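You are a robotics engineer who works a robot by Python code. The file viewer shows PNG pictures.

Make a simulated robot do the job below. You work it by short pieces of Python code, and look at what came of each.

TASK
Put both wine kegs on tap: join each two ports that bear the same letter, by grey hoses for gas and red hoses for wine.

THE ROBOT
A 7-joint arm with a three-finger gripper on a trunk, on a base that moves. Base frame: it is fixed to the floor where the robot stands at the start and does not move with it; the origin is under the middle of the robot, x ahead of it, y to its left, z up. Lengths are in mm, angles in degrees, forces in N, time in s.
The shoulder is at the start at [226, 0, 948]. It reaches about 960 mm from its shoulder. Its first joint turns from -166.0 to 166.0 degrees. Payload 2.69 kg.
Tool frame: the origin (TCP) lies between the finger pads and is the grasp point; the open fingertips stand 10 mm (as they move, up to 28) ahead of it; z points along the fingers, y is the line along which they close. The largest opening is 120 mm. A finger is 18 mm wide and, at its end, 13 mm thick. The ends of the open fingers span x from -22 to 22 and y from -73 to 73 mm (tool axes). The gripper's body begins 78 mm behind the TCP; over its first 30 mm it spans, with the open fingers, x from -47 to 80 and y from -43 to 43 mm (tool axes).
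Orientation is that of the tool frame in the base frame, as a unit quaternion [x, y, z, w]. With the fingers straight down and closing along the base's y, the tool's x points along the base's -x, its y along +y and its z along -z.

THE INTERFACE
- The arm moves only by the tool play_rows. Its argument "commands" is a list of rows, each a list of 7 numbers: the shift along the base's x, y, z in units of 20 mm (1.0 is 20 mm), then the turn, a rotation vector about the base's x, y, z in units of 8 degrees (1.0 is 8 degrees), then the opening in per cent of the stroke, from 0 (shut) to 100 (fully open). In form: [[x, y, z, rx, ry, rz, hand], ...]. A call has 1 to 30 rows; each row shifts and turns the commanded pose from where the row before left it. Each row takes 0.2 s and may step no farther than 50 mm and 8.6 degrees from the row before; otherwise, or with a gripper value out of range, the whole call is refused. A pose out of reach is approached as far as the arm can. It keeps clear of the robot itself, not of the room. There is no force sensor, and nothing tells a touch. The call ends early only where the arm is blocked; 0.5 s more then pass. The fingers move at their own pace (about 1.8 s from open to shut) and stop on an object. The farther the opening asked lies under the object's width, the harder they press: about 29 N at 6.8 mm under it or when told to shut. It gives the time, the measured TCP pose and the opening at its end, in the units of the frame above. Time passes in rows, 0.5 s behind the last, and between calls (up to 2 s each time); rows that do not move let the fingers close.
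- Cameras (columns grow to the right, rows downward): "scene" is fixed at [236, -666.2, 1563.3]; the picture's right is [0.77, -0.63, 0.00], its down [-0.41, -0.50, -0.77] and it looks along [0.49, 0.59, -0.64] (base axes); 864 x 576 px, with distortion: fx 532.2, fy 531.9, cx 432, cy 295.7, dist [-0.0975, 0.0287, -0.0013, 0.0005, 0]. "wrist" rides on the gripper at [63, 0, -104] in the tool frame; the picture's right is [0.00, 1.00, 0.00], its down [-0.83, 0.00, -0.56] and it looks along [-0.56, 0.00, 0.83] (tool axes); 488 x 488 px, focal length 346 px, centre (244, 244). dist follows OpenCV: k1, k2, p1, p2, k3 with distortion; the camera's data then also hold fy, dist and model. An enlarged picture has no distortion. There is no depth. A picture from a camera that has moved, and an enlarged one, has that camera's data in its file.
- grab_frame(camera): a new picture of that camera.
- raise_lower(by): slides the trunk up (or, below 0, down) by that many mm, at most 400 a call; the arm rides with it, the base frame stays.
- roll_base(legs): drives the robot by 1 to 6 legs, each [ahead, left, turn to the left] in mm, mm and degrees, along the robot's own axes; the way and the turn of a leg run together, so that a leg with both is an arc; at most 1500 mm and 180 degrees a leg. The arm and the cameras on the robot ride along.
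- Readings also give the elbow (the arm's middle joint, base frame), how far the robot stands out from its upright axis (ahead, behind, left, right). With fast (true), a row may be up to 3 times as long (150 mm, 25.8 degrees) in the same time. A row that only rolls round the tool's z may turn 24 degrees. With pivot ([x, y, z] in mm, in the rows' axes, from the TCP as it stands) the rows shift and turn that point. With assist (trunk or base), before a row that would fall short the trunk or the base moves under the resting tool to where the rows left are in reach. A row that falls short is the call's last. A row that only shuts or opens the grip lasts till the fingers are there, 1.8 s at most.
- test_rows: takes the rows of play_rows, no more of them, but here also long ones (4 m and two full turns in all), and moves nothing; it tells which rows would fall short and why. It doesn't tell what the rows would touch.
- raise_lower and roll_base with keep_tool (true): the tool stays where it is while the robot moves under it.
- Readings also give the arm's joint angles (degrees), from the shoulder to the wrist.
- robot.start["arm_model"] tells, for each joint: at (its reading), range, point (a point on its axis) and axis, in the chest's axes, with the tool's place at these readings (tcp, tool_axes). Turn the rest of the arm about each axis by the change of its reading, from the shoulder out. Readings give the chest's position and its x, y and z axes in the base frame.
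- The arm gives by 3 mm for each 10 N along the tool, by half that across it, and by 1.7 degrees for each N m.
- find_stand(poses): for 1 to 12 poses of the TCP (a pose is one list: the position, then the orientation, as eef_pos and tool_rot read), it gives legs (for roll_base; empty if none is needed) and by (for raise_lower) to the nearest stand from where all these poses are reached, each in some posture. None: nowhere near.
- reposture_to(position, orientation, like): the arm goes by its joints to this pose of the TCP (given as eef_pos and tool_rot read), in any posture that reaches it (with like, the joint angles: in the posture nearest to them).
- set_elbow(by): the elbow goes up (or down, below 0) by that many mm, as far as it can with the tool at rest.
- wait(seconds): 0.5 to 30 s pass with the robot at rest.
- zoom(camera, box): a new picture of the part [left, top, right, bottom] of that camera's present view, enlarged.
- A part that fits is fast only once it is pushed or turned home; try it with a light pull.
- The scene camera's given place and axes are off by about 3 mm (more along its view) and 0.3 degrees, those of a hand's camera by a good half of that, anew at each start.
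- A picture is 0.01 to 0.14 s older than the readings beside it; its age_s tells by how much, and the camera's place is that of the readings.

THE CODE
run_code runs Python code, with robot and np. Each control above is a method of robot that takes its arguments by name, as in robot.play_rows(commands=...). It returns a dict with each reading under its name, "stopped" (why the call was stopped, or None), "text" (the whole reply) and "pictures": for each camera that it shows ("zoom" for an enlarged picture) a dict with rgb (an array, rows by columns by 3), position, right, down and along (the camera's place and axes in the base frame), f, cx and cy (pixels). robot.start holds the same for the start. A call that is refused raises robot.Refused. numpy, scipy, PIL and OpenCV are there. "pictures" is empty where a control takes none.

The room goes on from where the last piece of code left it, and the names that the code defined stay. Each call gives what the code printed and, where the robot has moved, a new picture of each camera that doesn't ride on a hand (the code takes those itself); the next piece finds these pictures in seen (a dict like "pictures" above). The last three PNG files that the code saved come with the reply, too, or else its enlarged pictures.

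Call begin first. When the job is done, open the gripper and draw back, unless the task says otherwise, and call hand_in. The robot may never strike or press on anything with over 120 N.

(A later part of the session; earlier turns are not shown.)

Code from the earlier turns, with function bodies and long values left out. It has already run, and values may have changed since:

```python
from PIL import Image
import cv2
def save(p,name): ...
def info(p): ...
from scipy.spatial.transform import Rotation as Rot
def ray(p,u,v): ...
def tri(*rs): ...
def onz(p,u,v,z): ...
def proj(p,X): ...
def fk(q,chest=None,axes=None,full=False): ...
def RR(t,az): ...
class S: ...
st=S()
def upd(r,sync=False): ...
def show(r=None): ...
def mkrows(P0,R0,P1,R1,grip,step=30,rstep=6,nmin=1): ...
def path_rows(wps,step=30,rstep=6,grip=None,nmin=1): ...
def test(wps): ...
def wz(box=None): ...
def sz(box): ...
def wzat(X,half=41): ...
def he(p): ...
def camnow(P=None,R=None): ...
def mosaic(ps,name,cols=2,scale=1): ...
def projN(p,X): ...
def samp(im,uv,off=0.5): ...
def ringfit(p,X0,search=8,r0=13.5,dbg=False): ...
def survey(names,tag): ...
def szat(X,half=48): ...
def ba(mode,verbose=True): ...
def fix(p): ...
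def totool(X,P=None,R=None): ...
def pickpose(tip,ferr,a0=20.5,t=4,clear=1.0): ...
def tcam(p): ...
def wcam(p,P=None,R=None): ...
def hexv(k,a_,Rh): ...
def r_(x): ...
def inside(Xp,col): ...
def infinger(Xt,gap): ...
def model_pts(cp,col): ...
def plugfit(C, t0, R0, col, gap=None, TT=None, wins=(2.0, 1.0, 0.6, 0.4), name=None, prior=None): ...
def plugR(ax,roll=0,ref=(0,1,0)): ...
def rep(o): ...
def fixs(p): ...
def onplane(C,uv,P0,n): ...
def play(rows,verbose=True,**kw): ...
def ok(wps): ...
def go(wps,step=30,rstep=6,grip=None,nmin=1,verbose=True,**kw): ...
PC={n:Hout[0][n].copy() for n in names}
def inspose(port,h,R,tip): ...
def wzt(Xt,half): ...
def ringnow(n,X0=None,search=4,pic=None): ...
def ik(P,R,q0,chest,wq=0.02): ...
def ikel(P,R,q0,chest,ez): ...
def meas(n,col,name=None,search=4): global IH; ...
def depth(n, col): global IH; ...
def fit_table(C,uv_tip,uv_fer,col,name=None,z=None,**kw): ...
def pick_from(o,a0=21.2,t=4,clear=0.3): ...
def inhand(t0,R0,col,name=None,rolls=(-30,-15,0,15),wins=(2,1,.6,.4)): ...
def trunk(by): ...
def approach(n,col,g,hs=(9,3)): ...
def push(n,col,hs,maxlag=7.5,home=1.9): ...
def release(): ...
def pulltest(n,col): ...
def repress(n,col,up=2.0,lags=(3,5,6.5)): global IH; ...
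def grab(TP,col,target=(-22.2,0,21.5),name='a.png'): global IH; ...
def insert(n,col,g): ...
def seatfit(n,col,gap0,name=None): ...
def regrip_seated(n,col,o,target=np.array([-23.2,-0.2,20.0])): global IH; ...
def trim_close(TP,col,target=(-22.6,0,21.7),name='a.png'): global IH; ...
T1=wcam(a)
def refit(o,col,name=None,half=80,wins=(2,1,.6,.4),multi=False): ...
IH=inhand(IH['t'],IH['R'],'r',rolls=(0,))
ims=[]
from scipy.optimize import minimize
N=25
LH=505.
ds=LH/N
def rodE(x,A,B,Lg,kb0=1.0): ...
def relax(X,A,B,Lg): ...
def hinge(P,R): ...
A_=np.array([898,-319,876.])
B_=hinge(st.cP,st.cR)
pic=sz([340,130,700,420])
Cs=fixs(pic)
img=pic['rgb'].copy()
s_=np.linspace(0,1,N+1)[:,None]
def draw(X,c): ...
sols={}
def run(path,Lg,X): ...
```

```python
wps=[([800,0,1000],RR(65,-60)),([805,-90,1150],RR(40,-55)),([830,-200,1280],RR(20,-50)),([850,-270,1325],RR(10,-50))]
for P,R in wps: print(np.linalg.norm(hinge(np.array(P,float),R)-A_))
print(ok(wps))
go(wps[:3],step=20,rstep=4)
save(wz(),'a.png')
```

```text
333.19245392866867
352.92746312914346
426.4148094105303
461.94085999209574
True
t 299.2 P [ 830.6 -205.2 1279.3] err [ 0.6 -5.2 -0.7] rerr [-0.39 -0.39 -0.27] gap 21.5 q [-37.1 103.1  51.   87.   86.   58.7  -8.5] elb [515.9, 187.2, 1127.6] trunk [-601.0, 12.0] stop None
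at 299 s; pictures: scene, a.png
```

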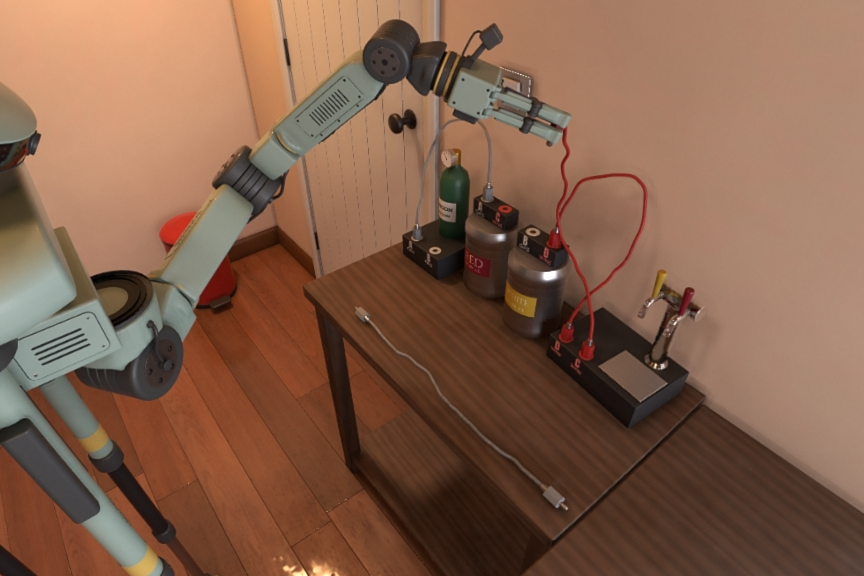

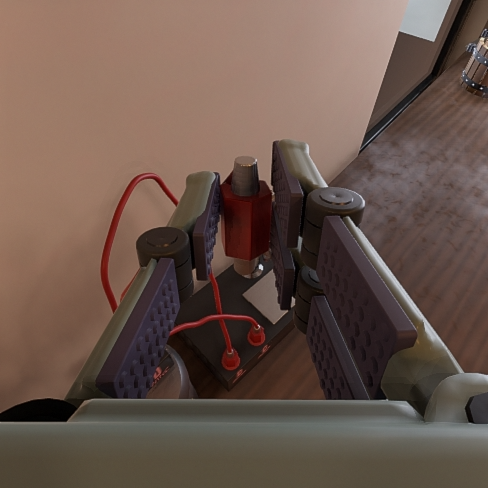

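```python
wps=[([850,-265,1325],RR(12,-50)),([858,-290,1340],RR(12,-50))]
for P,R in wps: print(np.linalg.norm(hinge(np.array(P,float),R)-A_))
go(wps,step=12,rstep=4)
save(sz([450,60,760,380]),'a.png'); save(wz(),'b.png')
```

```text
461.54420556642503
474.63224437654344
t 301.7 P [ 858.1 -294.2 1338.6] err [ 0.1 -4.2 -1.4] rerr [-0.48  0.06 -0.18] gap 21.5 q [-23.8 108.7  54.4  74.2  91.5  50.7 -10.8] elb [543.9, 110.6, 1158.1] trunk [-601.0, 12.0] stop None
at 302 s; pictures: scene, a.png, b.png
```

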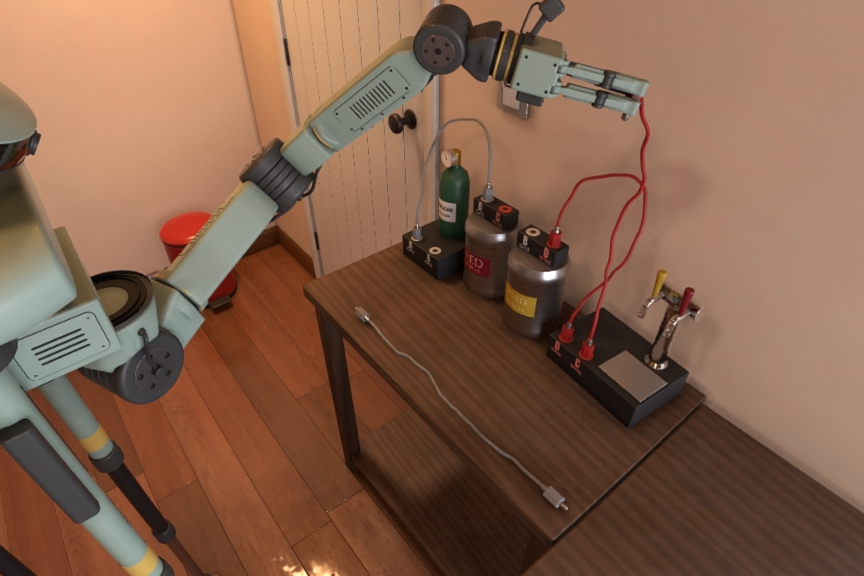

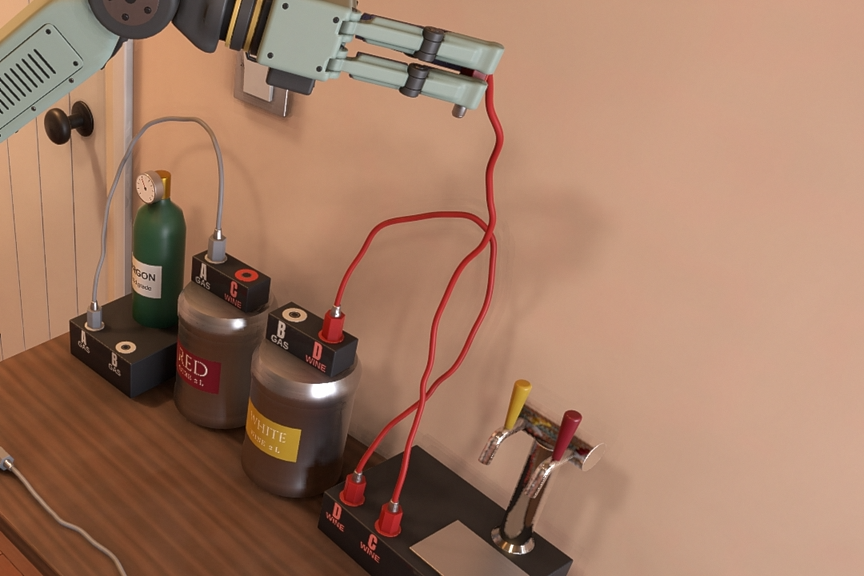

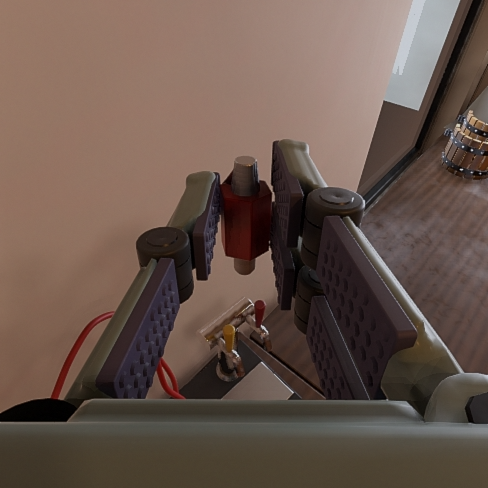

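```python
wps=[([858,-285,1335],RR(-10,-70)),([855,-235,1290],RR(-20,-70))]
for P,R in wps: print(np.linalg.norm(hinge(np.array(P,float),R)-A_))
go(wps,step=12,rstep=4)
save(sz([450,60,760,380]),'a.png'); save(wz(),'b.png')
```

```text
477.6963172406295
441.23074781892933
t 305.1 P [ 853.9 -239.5 1289.4] err [-1.1 -4.5 -0.6] rerr [-0.31  0.12 -0.09] gap 21.5 q [-20.6  73.8  35.1  83.6  71.3  37.5  33.6] elb [560.9, 101.8, 948.7] trunk [-601.0, 12.0] stop None
at 305 s; pictures: scene, a.png, b.png
```

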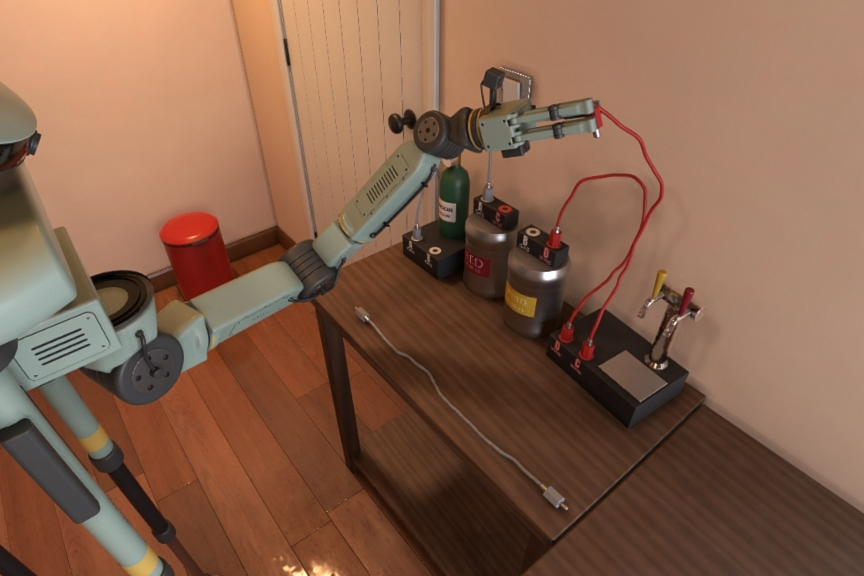

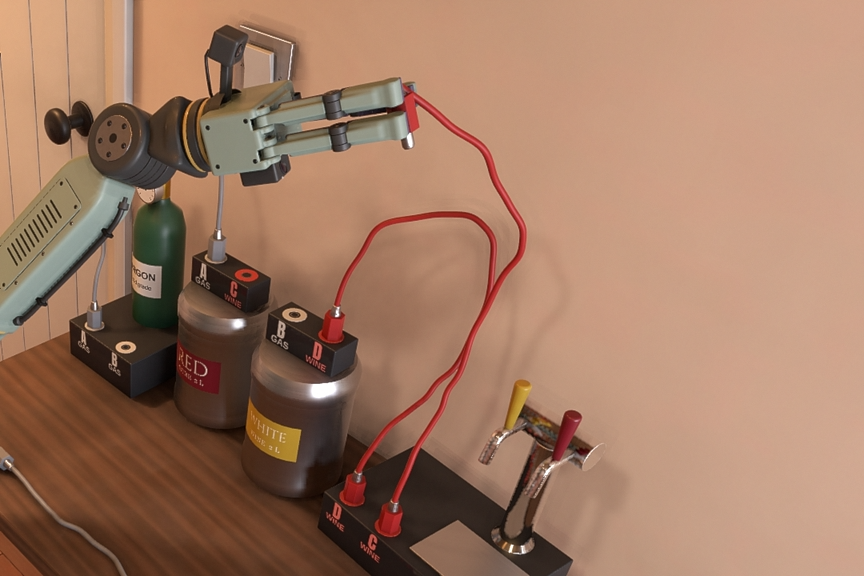

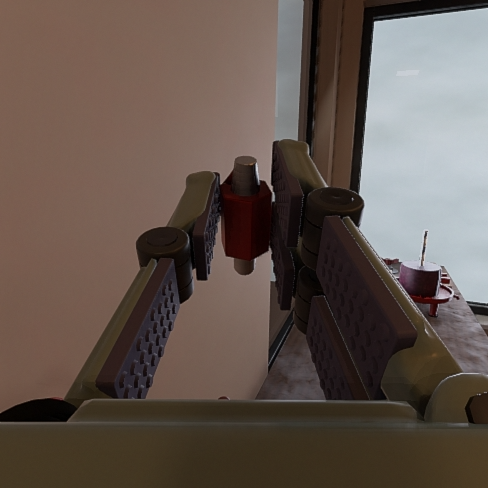

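```python
wps=[([852,-195,1220],RR(15,-65)),([850,-160,1150],RR(28,-50)),([850,-125,1100],RR(25,-30))]
for P,R in wps: print(np.linalg.norm(hinge(np.array(P,float),R)-A_))
go(wps,step=15,rstep=4)
save(sz([420,60,740,380]),'a.png'); save(wz(),'b.png')
```

```text
369.47480661534547
313.0100303015018
293.8503382764849
t 309.8 P [ 851.  -129.  1099.4] err [ 1.  -4.  -0.6] rerr [-0.28 -0.13 -0.27] gap 21.5 q [-48.7  89.4  63.4 109.6 115.6  59.  -34.8] elb [487.4, 251.1, 1040.6] trunk [-601.0, 12.0] stop None
at 310 s; pictures: scene, a.png, b.png
```

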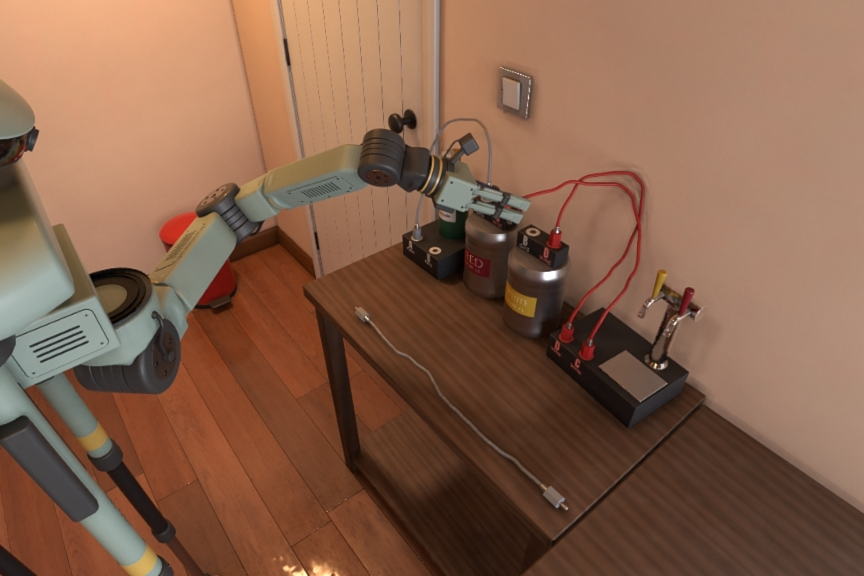

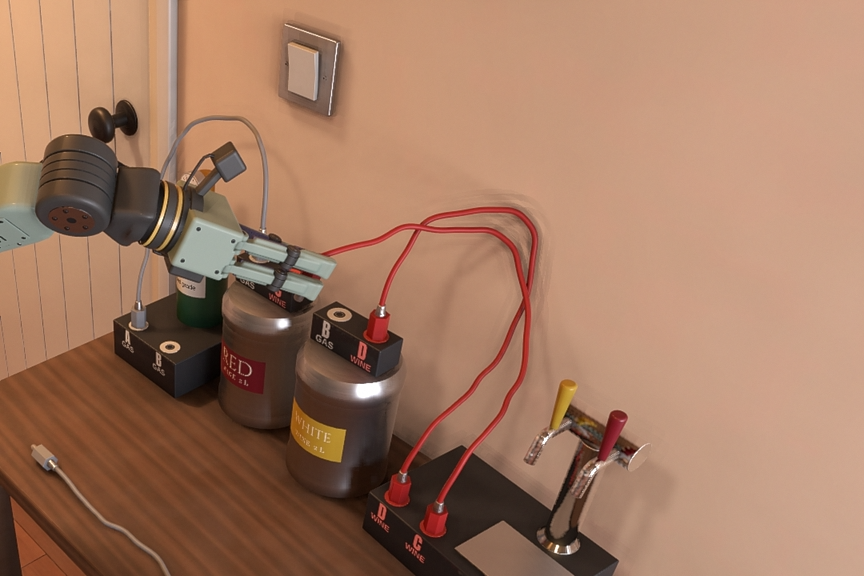

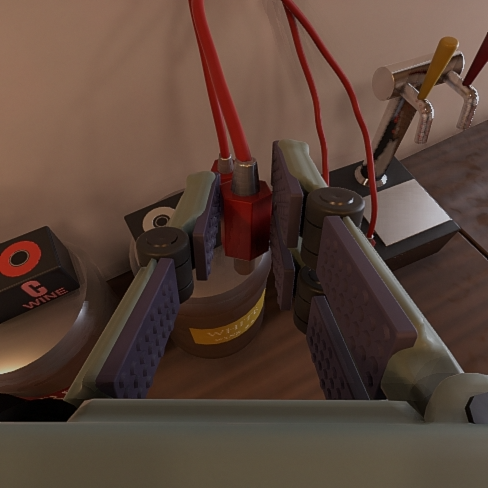

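```python
go([([865,-70,1080],RR(17,-10))],step=15,rstep=4)
trunk(-170)
PC['kC']=PC['kA']+[-0.6,-53.9,0]; print(PC['kC'])
IH=inhand(np.array([-22.5,-0.2,21.4]),IH['R'],'r',rolls=(0,))
Ri=RR(4,0)
Ph=inspose(PC['kC'],25,Ri,IH['tip'])
go([([900,-30,1068],RR(8,0)),(Ph+[-5,0,10],Ri),(Ph,Ri)],step=12,rstep=4)
g,p,o=meas('kC','r',name='b.png',search=6)
mosaic([wz(),p],'a.png')
```

```text
t 311.5 P [ 866.3  -74.5 1079.2] err [ 1.3 -4.5 -0.8] rerr [-0.39 -0.31 -0.12] gap 21.5 q [-50.8  87.4  67.9 116.6 142.4  67.  -58.2] elb [478.3, 256.2, 1014.2] trunk [-601.0, 12.0] stop None
t 314.6 P [ 865.   -75.5 1080.6] err [-0.  -5.5  0.6] rerr [-0.3  -0.32 -0.05] gap 21.5 q [-45.4 103.4  54.5 100.3 123.6  71.3 -48.3] elb [488.2, 223.7, 948.8] trunk [-424.0, 189.0] stop None
t 314.9 P [ 865.4  -73.6 1079.8] err [ 0.4 -3.6 -0.2] rerr [-0.3  -0.32 -0.05] gap 21.5 q [-45.5 103.3  54.5 100.4 123.7  71.3 -48.3] elb [488.2, 223.7, 948.8] trunk [-424.0, 189.0] stop None
[967.25 -17.48 989.82]
front [-22.58  -0.33  21.22] tip [-36.54  -0.44  22.23] ax deg (y,z) [ 0.43 -4.16] roll -17.6 n 138 138 mad 0.069
t 317.3 P [ 948.8  -24.  1052.1] err [ 1.18 -6.08 -0.73] rerr [ 0.   -0.68  0.  ] gap 21.5 q [-43.8  96.6  63.3  95.7 150.   61.3 -58.2] elb [507.2, 222.4, 905.9] trunk [-424.0, 189.0] stop None
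kC on plane [967.22 -14.86 989.82] r 14.005 n 90 by size [966.15 -14.89 991.01]
front [-22.56  -0.25  21.12] tip [-36.53  -0.29  22.01] ax deg (y,z) [ 0.15 -3.64] roll -17.7 n 135 138 mad 0.042
tip world [ 967.03  -17.63 1014.85] axis world [ 0.36 -0.15] tip-port [ 0.88 -2.74 23.85]
at 317 s; pictures: scene, b.png, a.png
```

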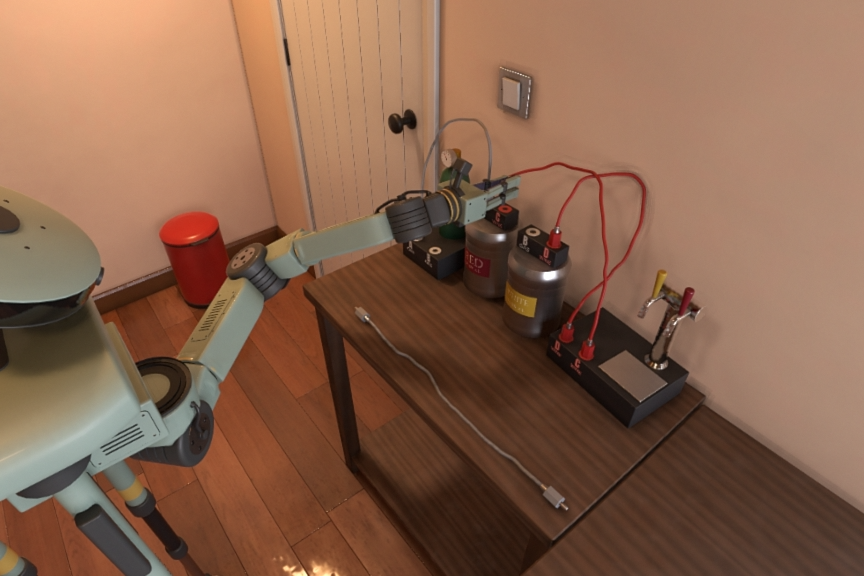

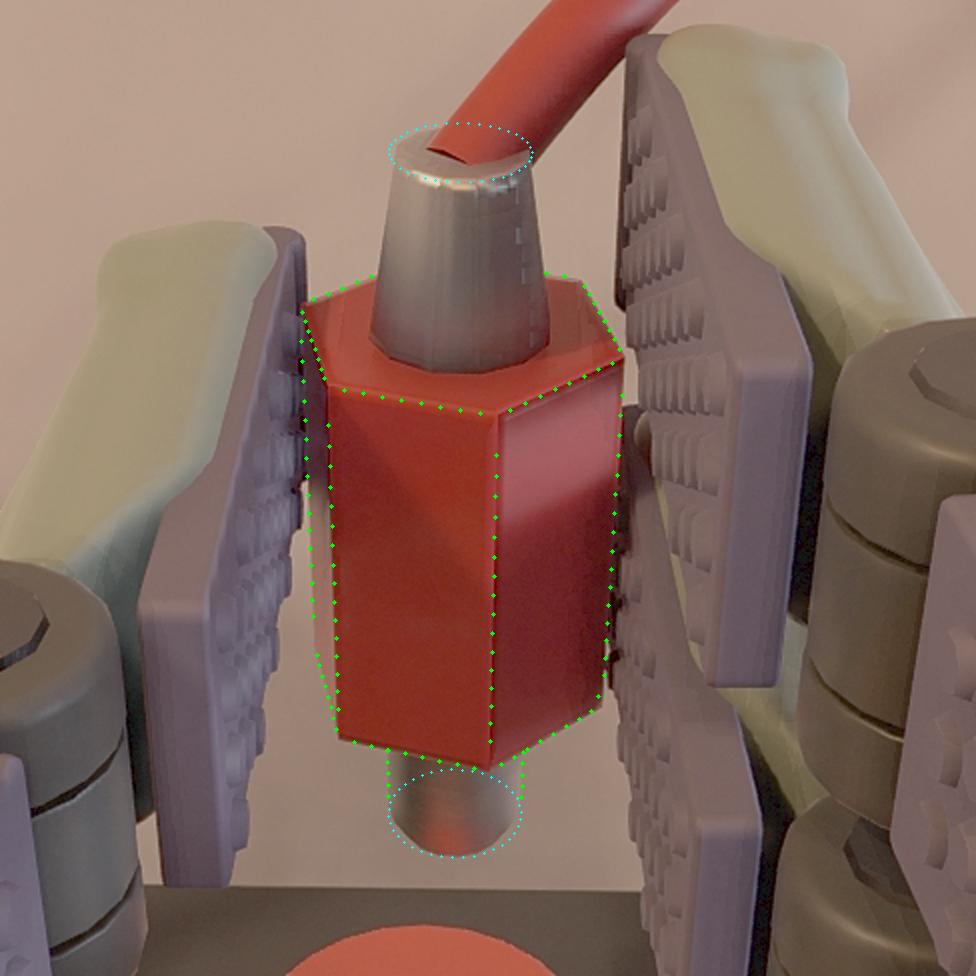

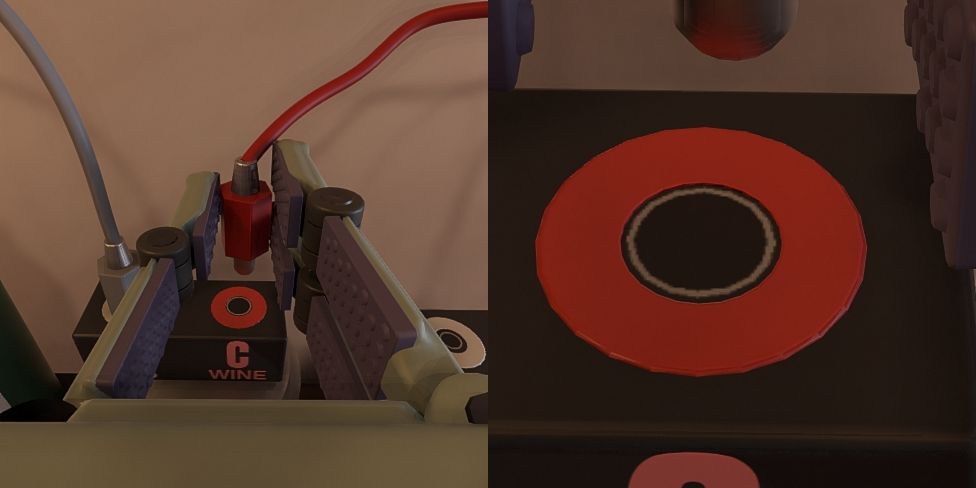

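```python
g,p=approach('kC','r',g)
e=(st.cP+st.cR@IH['tip']-g['Xs'])[:2]; print(e); assert np.linalg.norm(e)<1.3
d=insert('kC','r',g)
```

```text
kC on plane [967.99 -14.79 991.01] r 13.967 n 78 by size [967.23 -14.79 991.73]
front [-22.57  -0.25  21.16] tip [-36.54  -0.28  22.06] ax deg (y,z) [ 0.13 -3.67] roll -17.7 n 134 138 mad 0.055
tip world [966.2  -14.9  999.99] axis world [ 0.33 -0.13] tip-port [-1.04 -0.12  8.26]
kC on plane [966.67 -14.95 991.73] r 13.874 n 65 by size [966.72 -14.95 991.69]
front [-22.53  -0.25  20.99] tip [-36.5   -0.28  21.86] ax deg (y,z) [ 0.14 -3.56] roll -17.7 n 136 138 mad 0.081
tip world [967.04 -14.78 994.78] axis world [ 0.44 -0.14] tip-port [0.33 0.17 3.1 ]
[0.33 0.17]
front(tool) [-22.53  -0.35  20.78] ax [ 0.42 -3.03] gap body-ring 11.55 cmd gap 11.01 score 57.7
  h -3 lag 0.55 err [ 0.09 -6.85  0.23] q5 152.7
front(tool) [-22.5   -0.32  20.75] ax [ 0.33 -3.07] gap body-ring 9.05 cmd gap 7.05 score 59.5
  h -7 lag 2.05 err [-0.51 -4.75  2.53] q5 153.4
front(tool) [-22.5   -0.29  20.57] ax [ 0.27 -2.84] gap body-ring 5.55 cmd gap 3.06 score 59.1
  h -11 lag 2.55 err [ 0.99 -5.35  3.53] q5 154.0
front(tool) [-22.45  -0.28  20.41] ax [ 0.22 -2.79] gap body-ring 4.35 cmd gap 0.12 score 59.2
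  h -14 lag 4.35 err [-1.61 -4.95  4.73] q5 154.5
front(tool) [-22.47  -0.26  20.52] ax [ 0.21 -2.87] gap body-ring 3.55 cmd gap -1.41 score 59.0
  h -15.5 lag 5.05 err [-1.31 -4.35  5.43] q5 154.5
front(tool) [-22.49  -0.32  20.61] ax [ 0.35 -2.92] gap body-ring 1.05 cmd gap -2.94 score 56.9
  h -17 lag 4.05 err [-0.11 -4.65  4.23] q5 154.5
front(tool) [-22.46  -0.3   20.61] ax [ 0.28 -2.97] gap body-ring 0.45 cmd gap -3.9 score 56.1
  h -18 lag 4.45 err [-1.11 -5.45  4.53] q5 154.5
front(tool) [-22.51  -0.33  20.77] ax [ 0.36 -3.02] gap body-ring -0.2 cmd gap -4.97 score 51.3
  h -19 lag 4.8 err [ 0.09 -5.45  5.23] q5 154.6
front(tool) [-22.44  -0.28  20.68] ax [ 0.21 -3.11] gap body-ring -0.2 cmd gap -4.89 score 49.2
front(tool) [-22.49  -0.3   20.72] ax [ 0.25 -3.08] gap body-ring 0.0 cmd gap 1.74 score 50.3
depth pressed -0.2 pulled 0.0
at 326 s; pictures: scene, a.png
```

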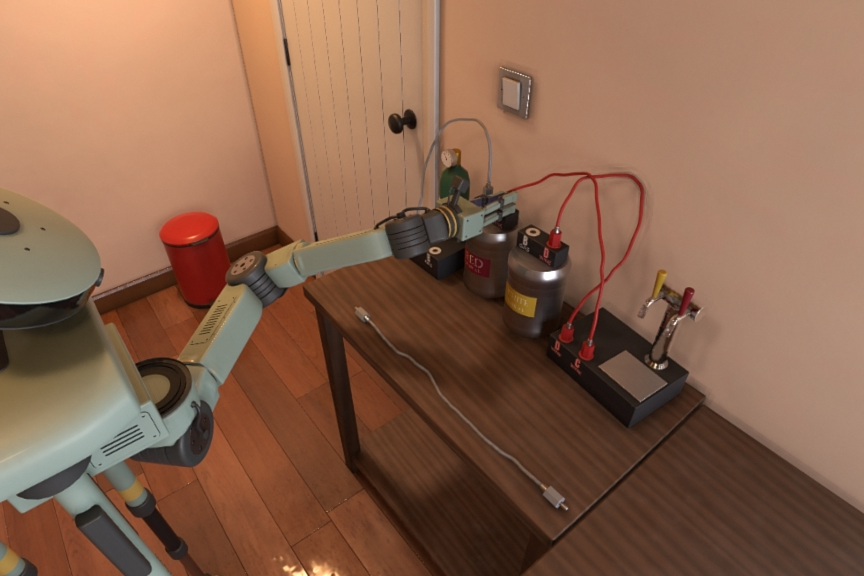

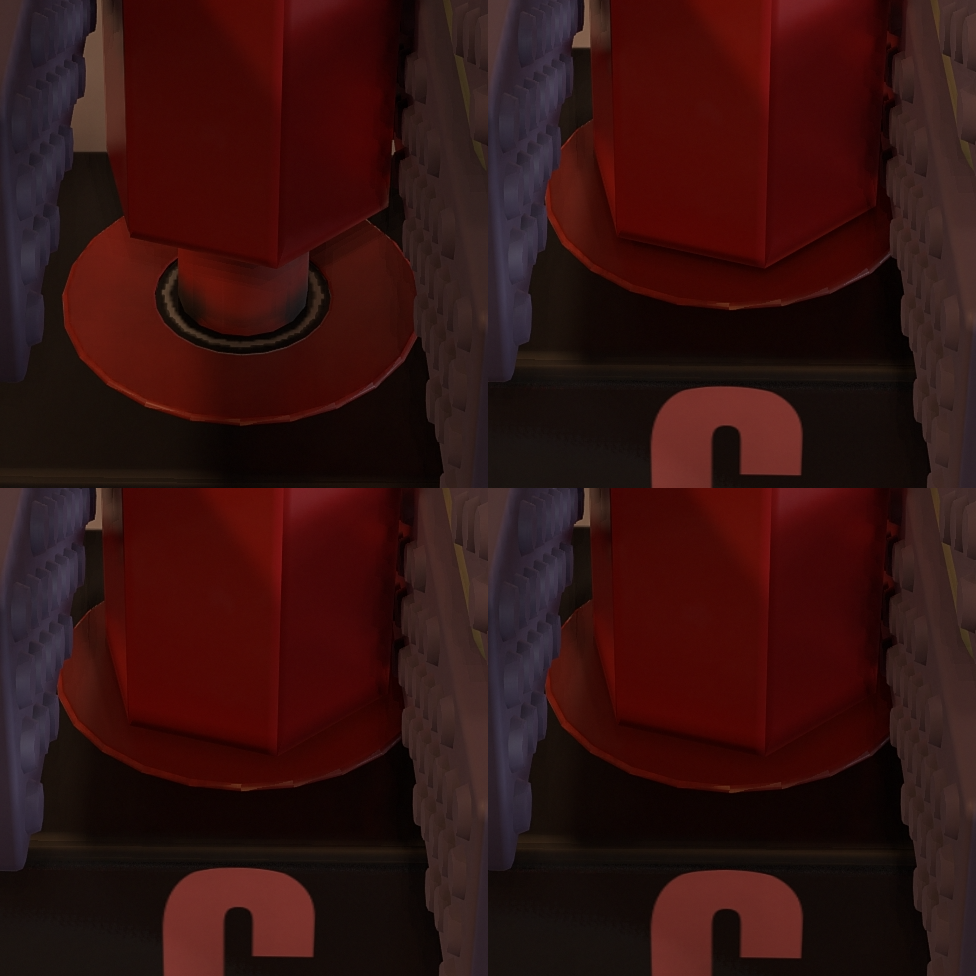

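```python
d,ps=repress('kC','r',up=0,lags=(4,6))
zb=release(); a=wz()
go([(st.cP-zb*90+[0,0,20],RR(15,0))],step=25)
trunk(175)
go([([740,30,1020],RR(45,0)),([660,90,960],RR(56,0))],step=35,rstep=7,grip=70)
X=onz(T1,211,273,790); print(X)
b=wzt(st.cR.T@(X-st.cP),70); T2=wcam(b)
mosaic([a,b],'a.png')
```

```text
front(tool) [-22.49  -0.28  20.71] ax [ 0.22 -3.06] gap body-ring 0.0 cmd gap -0.25 score 51.8
front(tool) [-22.46  -0.26  20.69] ax [ 0.2  -3.06] gap body-ring -0.15 cmd gap -3.98 score 44.6
front(tool) [-22.49  -0.33  20.99] ax [ 0.32 -3.39] gap body-ring -0.2 cmd gap -6.18 score 49.1
front(tool) [-22.54  -0.3   20.87] ax [ 0.26 -3.09] gap body-ring -0.2 cmd gap -0.27 score 50.6
t 330.5 P [ 904.5  -19.6 1018.9] err [ 1.79 -4.45 -0.26] rerr [-0.25 -0.68 -0.07] gap 32.2 q [-49.4  92.6  64.1 108.1 153.3  65.6 -62.4] elb [484.5, 252.3, 881.3] trunk [-424.0, 189.0] stop None
t 332.0 P [ 813.   -20.7 1037.4] err [ 0.29 -5.55 -1.76] rerr [-0.36 -0.37 -0.28] gap 32.2 q [-54.6  99.2  54.6 116.6 131.9  79.9 -59.8] elb [453.5, 267.9, 923.4] trunk [-424.0, 189.0] stop None
t 335.3 P [ 813.5  -21.1 1037.7] err [ 0.79 -5.95 -1.46] rerr [-0.34 -0.46 -0.12] gap 32.2 q [-59.7  84.3  73.6 129.8 153.6  75.5 -69. ] elb [435.9, 292.7, 993.3] trunk [-599.0, 14.0] stop None
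t 335.6 P [ 813.5  -21.1 1037.6] err [ 0.79 -5.95 -1.56] rerr [-0.34 -0.46 -0.12] gap 32.2 q [-59.7  84.3  73.6 129.8 153.6  75.5 -68.9] elb [435.9, 292.7, 993.3] trunk [-599.0, 14.0] stop None
t 337.9 P [663.   83.1 960.2] err [ 3.  -6.9  0.2] rerr [-0.11 -0.44 -0.03] gap 83.5 q [-78.3  84.6  62.2 135.  102.6  93.  -52. ] elb [330.7, 345.4, 1001.7] trunk [-599.0, 14.0] stop None
[663.28  96.35 790.  ]
at 338 s; pictures: scene, a.png
```

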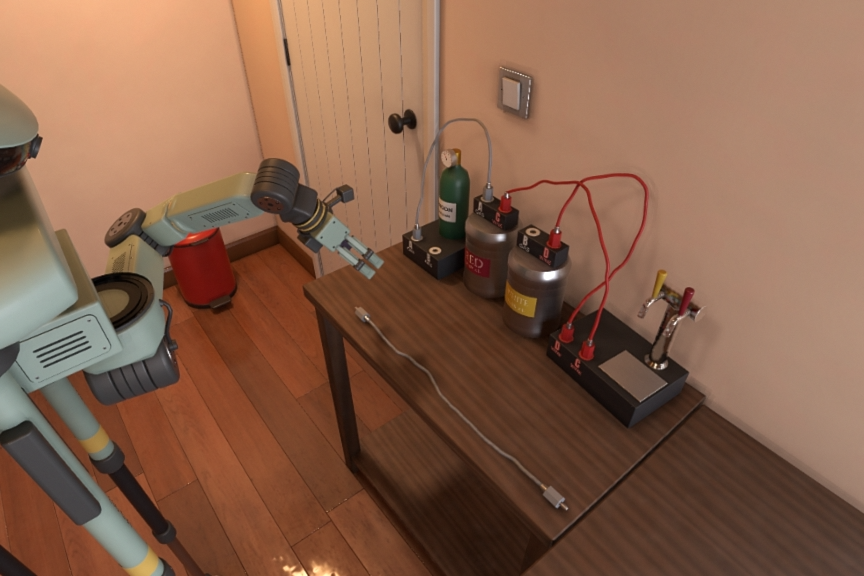

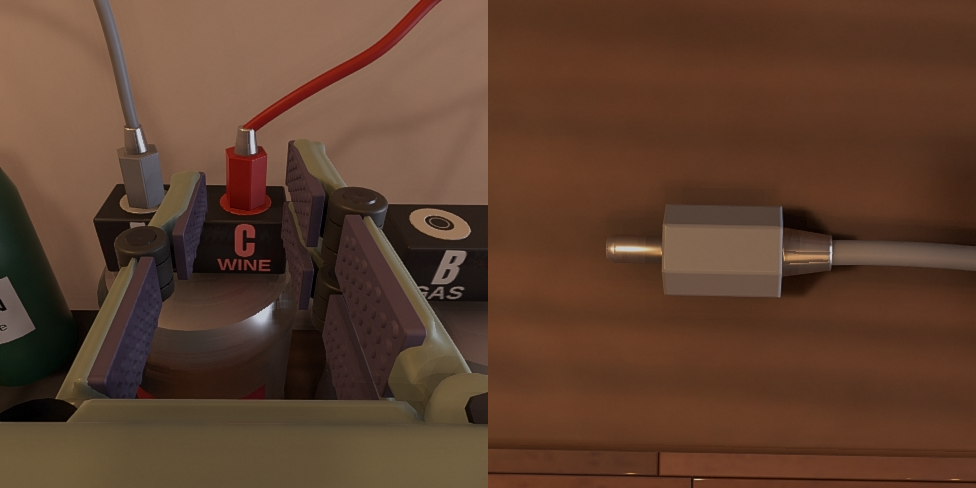

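```python
dlt=np.array([0.7,-5.3,-0.7]); st.cP=st.cP+dlt
T2=wcam(b)
PC['gB']=np.array([895.3,121.5,838.8]); PC['kB']=PC['kC']+dlt+[-20.3,-96.3,0]; print(PC['kB'])
TP=fit_table(T2,(606-488,247),(832-488,253),'g')
Pk,Rk,u=pick_from(TP,a0=22.2)
go([([Pk[0],Pk[1],930],RR(85,-50)),(Pk+[0,0,60],Rk)],step=25,rstep=7,grip=27)
go([(Pk+[0,0,22],Rk)],step=12)
TP=refit(TP,'g','b.png',multi=True)
assert TP['mad']<0.11
Pk,Rk,u=pick_from(TP,a0=22.2)
go([(Pk+[0,0,22],Rk),(Pk+[0,0,1.0],Rk)],step=8)
TP=refit(TP,'g',multi=True)
trim_close(TP,'g',target=(-22.8,0,21.5))
```

```text
[ 947.37 -116.47  990.79]
len 54.504553365062776 front [662.35 107.   793.5 ] ax [-0.01 -1.   -0.  ] az -90.73813701755414 vertex dir z 0.0073382993243944795 mad 0.07720524563606844 139
t 341.3 P [662.4  83.4 870.2] err [0.36 0.   0.13] rerr [-0.6  -0.14  0.17] gap 32.8 q [-66.6  95.6  80.8 114.3  83.4  98.4  42.3] elb [399.7, 315.2, 1061.7] trunk [-599.0, 14.0] stop None
t 342.4 P [662.1  84.5 832.3] err [0.06 1.1  0.23] rerr [-0.76 -0.15  0.41] gap 32.8 q [-67.   93.   85.  115.5  87.4  95.7  41.8] elb [399.6, 316.2, 1043.1] trunk [-599.0, 14.0] stop None
front [665.27 105.49 791.03] ax [-0.02 -1.    0.03] az -91.2 vz 0.04 | tool [-19.21  -2.94  42.48] [ 0.49 -5.78] mad 0.081 137 138
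t 343.6 P [666.   81.1 811.6] err [ 1.24 -0.79  0.53] rerr [-0.68 -0.04  0.34] gap 32.8 q [-66.6  91.8  87.3 115.3  89.5  94.1  42.2] elb [402.9, 316.0, 1034.3] trunk [-599.0, 14.0] stop None
front [664.97 104.86 791.16] ax [-0.02 -1.    0.03] az -91.1 vz -0.02 | tool [-21.52   0.29  21.46] [-0.11 -5.47] mad 0.068 135 136
moved [-0.32 -1.27 -0.05]
front [665.41 104.2  791.46] ax [-0.02 -1.    0.03] az -91.2 vz -0.0 | tool [-22.18  -0.46  21.16] [-0.04 -5.54] mad 0.093 136 136
moved [ 0.45 -0.65  0.3 ]
front [665.05 104.29 791.91] ax [-0.02 -1.    0.02] az -91.1 vz 0.0 | tool [-22.91   0.37  21.06] [-0.11 -5.36] mad 0.069 136 136
t 345.4 P [665.3  81.1 811.5] err [0.41 1.13 0.18] rerr [-0.68 -0.04  0.34] gap 21.5 q [-66.4  91.7  87.3 115.3  89.5  94.1  42. ] elb [402.7, 315.8, 1032.7] trunk [-599.0, 14.0] stop None
front [-23.18  -0.11  21.51] tip [-37.12  -0.1   22.8 ] ax deg (y,z) [-0.06 -5.31] roll 1.6 n 114 115 mad 0.117
at 345 s; pictures: scene, b.png, a.png
```

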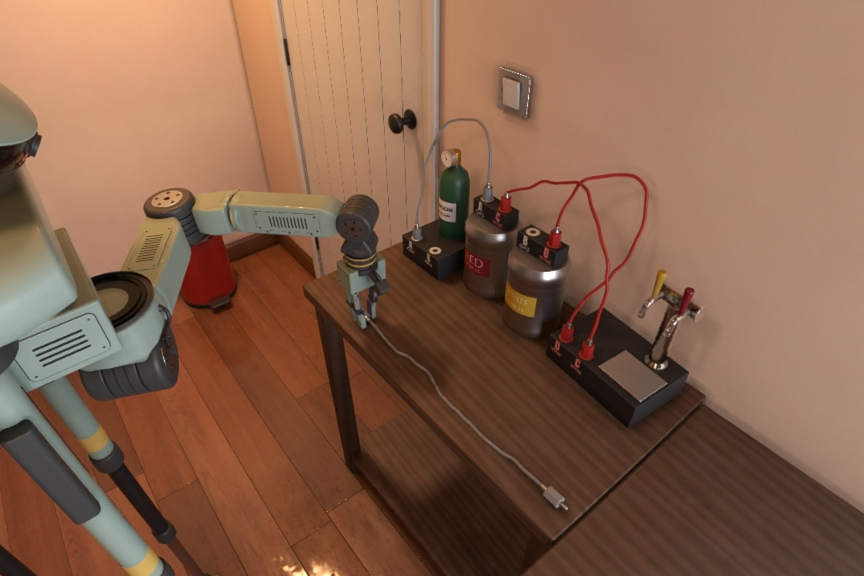

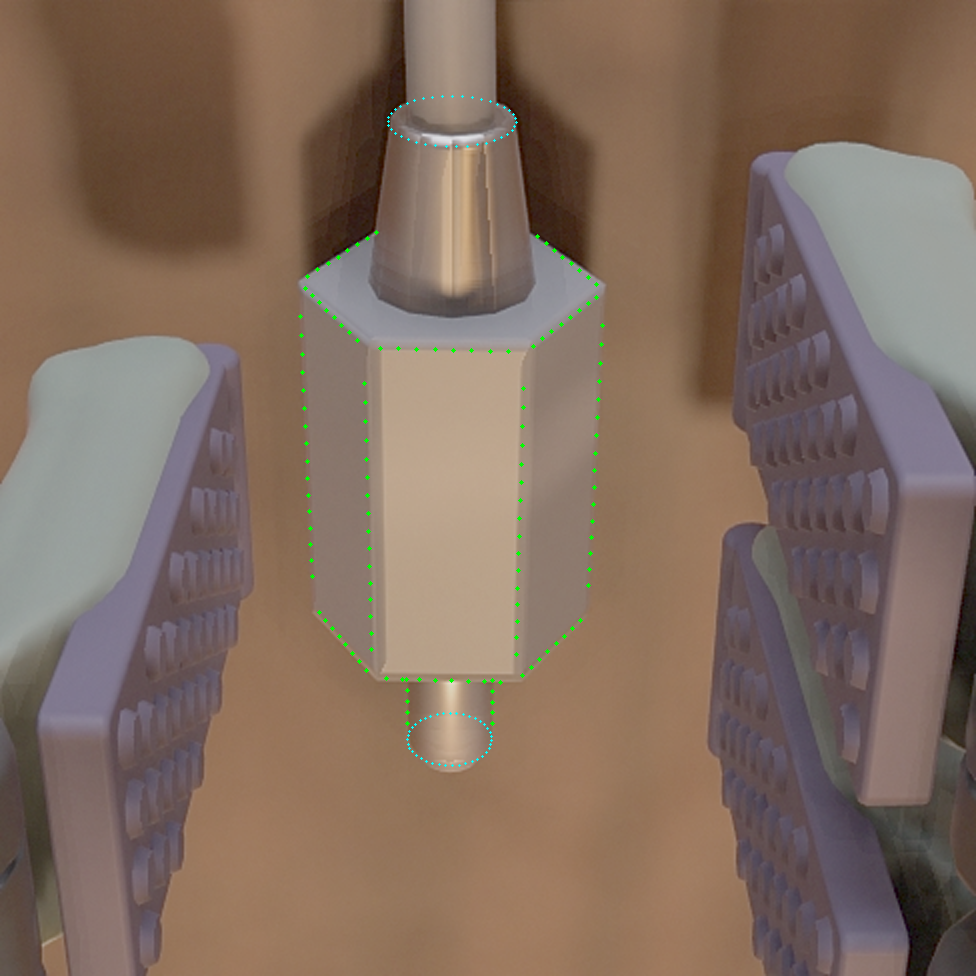

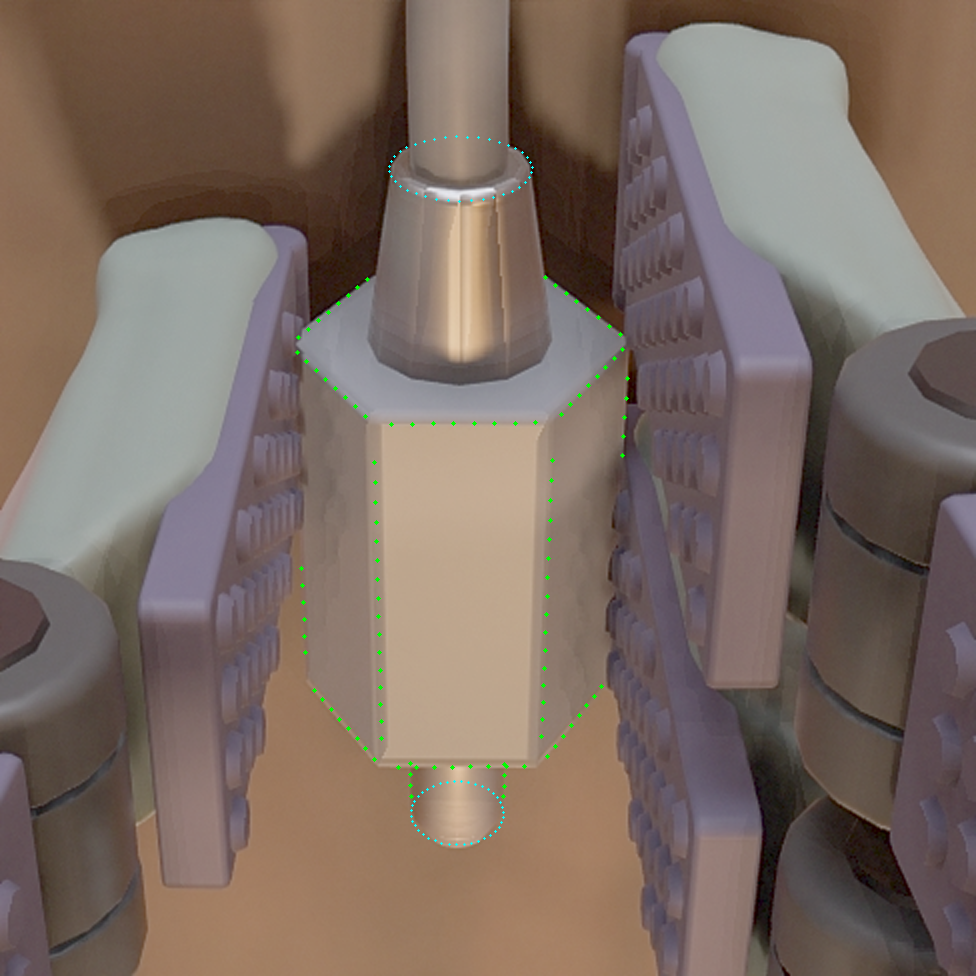

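```python
go([(st.cP+[0,5,25],None),([740,140,860],RR(90,-80))],step=15)
go([([775,135,890],RR(70,-50)),([800,120,915],RR(45,-20)),([820,112,925],RR(25,5))],step=20,rstep=5)
trunk(-300)
print(st.r['elbow'])
r=robot.set_elbow(by=float(900-st.r['elbow'][2])); upd(r); show(); play([[0,0,0,0,0,0,0]])
IH=inhand(IH['t'],IH['R'],'g',rolls=(0,)); save(wz(),'a.png')
```

```text
t 347.7 P [739.1 140.2 859.2] err [-0.9  0.2 -0.8] rerr [-0.22 -0.26  0.14] gap 21.5 q [-63.2  94.4  83.2  95.3  84.9  96.   47.3] elb [417.8, 304.1, 1053.3] trunk [-599.0, 14.0] stop None
t 352.6 P [819.5 112.4 924.8] err [-0.5  0.4 -0.2] rerr [ 0.12 -0.47 -0.04] gap 21.9 q [-74.6  69.8  78.8 125.6 151.4  67.6 -52.8] elb [349.4, 320.6, 906.9] trunk [-599.0, 14.0] stop None
t 357.8 P [820.  112.5 925.3] err [-0.   0.5  0.3] rerr [ 0.09 -0.4  -0.2 ] gap 21.9 q [-63.3  99.1  49.6 105.1 117.8  80.8 -44.1] elb [408.9, 303.5, 805.5] trunk [-299.0, 314.0] stop None
t 358.0 P [820.  112.5 925.1] err [-0.   0.5  0.1] rerr [ 0.09 -0.4  -0.2 ] gap 21.9 q [-63.4  99.1  49.6 105.1 117.8  80.8 -44.1] elb [408.9, 303.5, 805.5] trunk [-299.0, 314.0] stop None
[408.9, 303.5, 805.5]
t 359.1 P [821.3 113.2 925.7] err [1.3 1.2 0.7] rerr [-0.08 -0.32 -0.16] gap 21.9 q [-74.  113.9  60.3 105.  105.9  64.2 -51. ] elb [345.5, 302.3, 886.0] trunk [-299.0, 314.0] stop None
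t 359.4 P [821.2 113.1 926.1] err [1.2 1.1 1.1] rerr [-0.08 -0.32 -0.16] gap 21.9 q [-74.  113.9  60.3 104.9 105.9  64.2 -51. ] elb [340.9, 299.2, 881.6] trunk [-299.0, 314.0] stop None
front [-23.26  -0.42  20.8 ] tip [-37.24  -0.68  21.51] ax deg (y,z) [ 1.07 -2.92] roll -0.1 n 126 127 mad 0.036
at 359 s; pictures: scene, a.png
```

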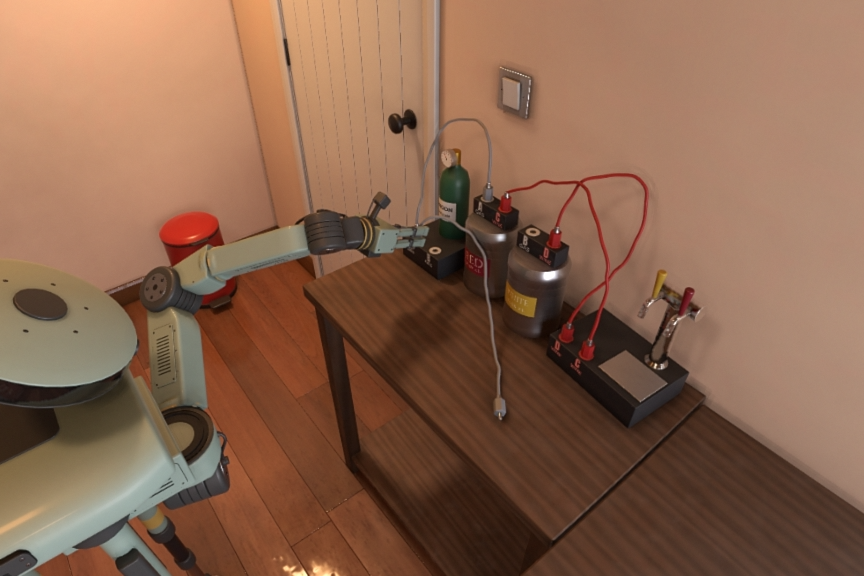

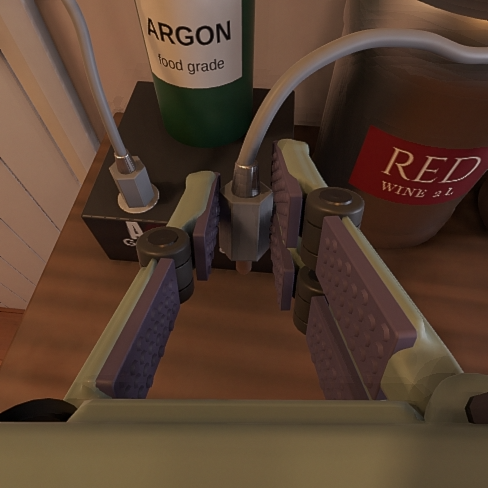

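```python
def upright(R,ax):
    a_w=R@ax; v=np.cross(a_w,[0,0,1]); return Rot.from_rotvec(v).as_matrix()@R
ax=np.array([1,np.radians(0.9),np.radians(-3.4)]); ax/=np.linalg.norm(ax)
Ri=upright(RR(3.4,8),ax)
Ph=inspose(PC['gB'],25,Ri,IH['tip'])
go([(Ph+[-15,0,15],RR(8,8)),(Ph,Ri)],step=12,rstep=4)
g,p,o=meas('gB','g',name='b.png',search=6)
assert st.r['elbow'][2]>800
g,p=approach('gB','g',g)
mosaic([wz(),p],'a.png'); show()
```

```text
t 361.3 P [877.6 118.3 901.3] err [ 1.37 -0.44 -0.95] rerr [ 0.12 -0.65 -0.27] gap 21.9 q [-69.2 103.1  69.4 110.5 146.7  56.3 -71.9] elb [380.1, 313.2, 816.5] trunk [-299.0, 314.0] stop None
gB on plane [896.15 122.97 838.8 ] r 13.912 n 90 by size [895.87 122.93 839.1 ]
front [-23.31  -0.43  20.92] tip [-37.29  -0.69  21.68] ax deg (y,z) [ 1.09 -3.09] roll -0.2 n 126 127 mad 0.036
tip world [895.46 121.54 863.74] axis world [ 0.33 -0.15] tip-port [-0.41 -1.39 24.64]
gB on plane [896.73 123.15 839.1 ] r 13.934 n 82 by size [896.27 123.09 839.56]
front [-23.27  -0.43  20.96] tip [-37.25  -0.7   21.76] ax deg (y,z) [ 1.11 -3.25] roll -0.2 n 127 127 mad 0.037
tip world [895.95 122.95 848.14] axis world [ 0.17 -0.19] tip-port [-0.31 -0.14  8.58]
gB on plane [895.86 121.79 839.56] r 13.778 n 62 by size [896.73 121.89 838.74]
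front [-23.25  -0.44  20.95] tip [-37.22  -0.72  21.75] ax deg (y,z) [ 1.13 -3.28] roll -0.1 n 128 128 mad 0.04
tip world [896.26 123.11 842.58] axis world [ 0.15 -0.21] tip-port [-0.48  1.22  3.84]
t 363.1 P [877.4 120.1 880.9] err [ 0.44 -0.18 -0.13] rerr [ 0.11 -0.48 -0.11] gap 21.9 q [-69.5 100.7  70.6 112.  149.5  56.3 -72.6] elb [380.7, 319.1, 798.9] trunk [-299.0, 314.0] stop None
at 363 s; pictures: scene, b.png, a.png
```

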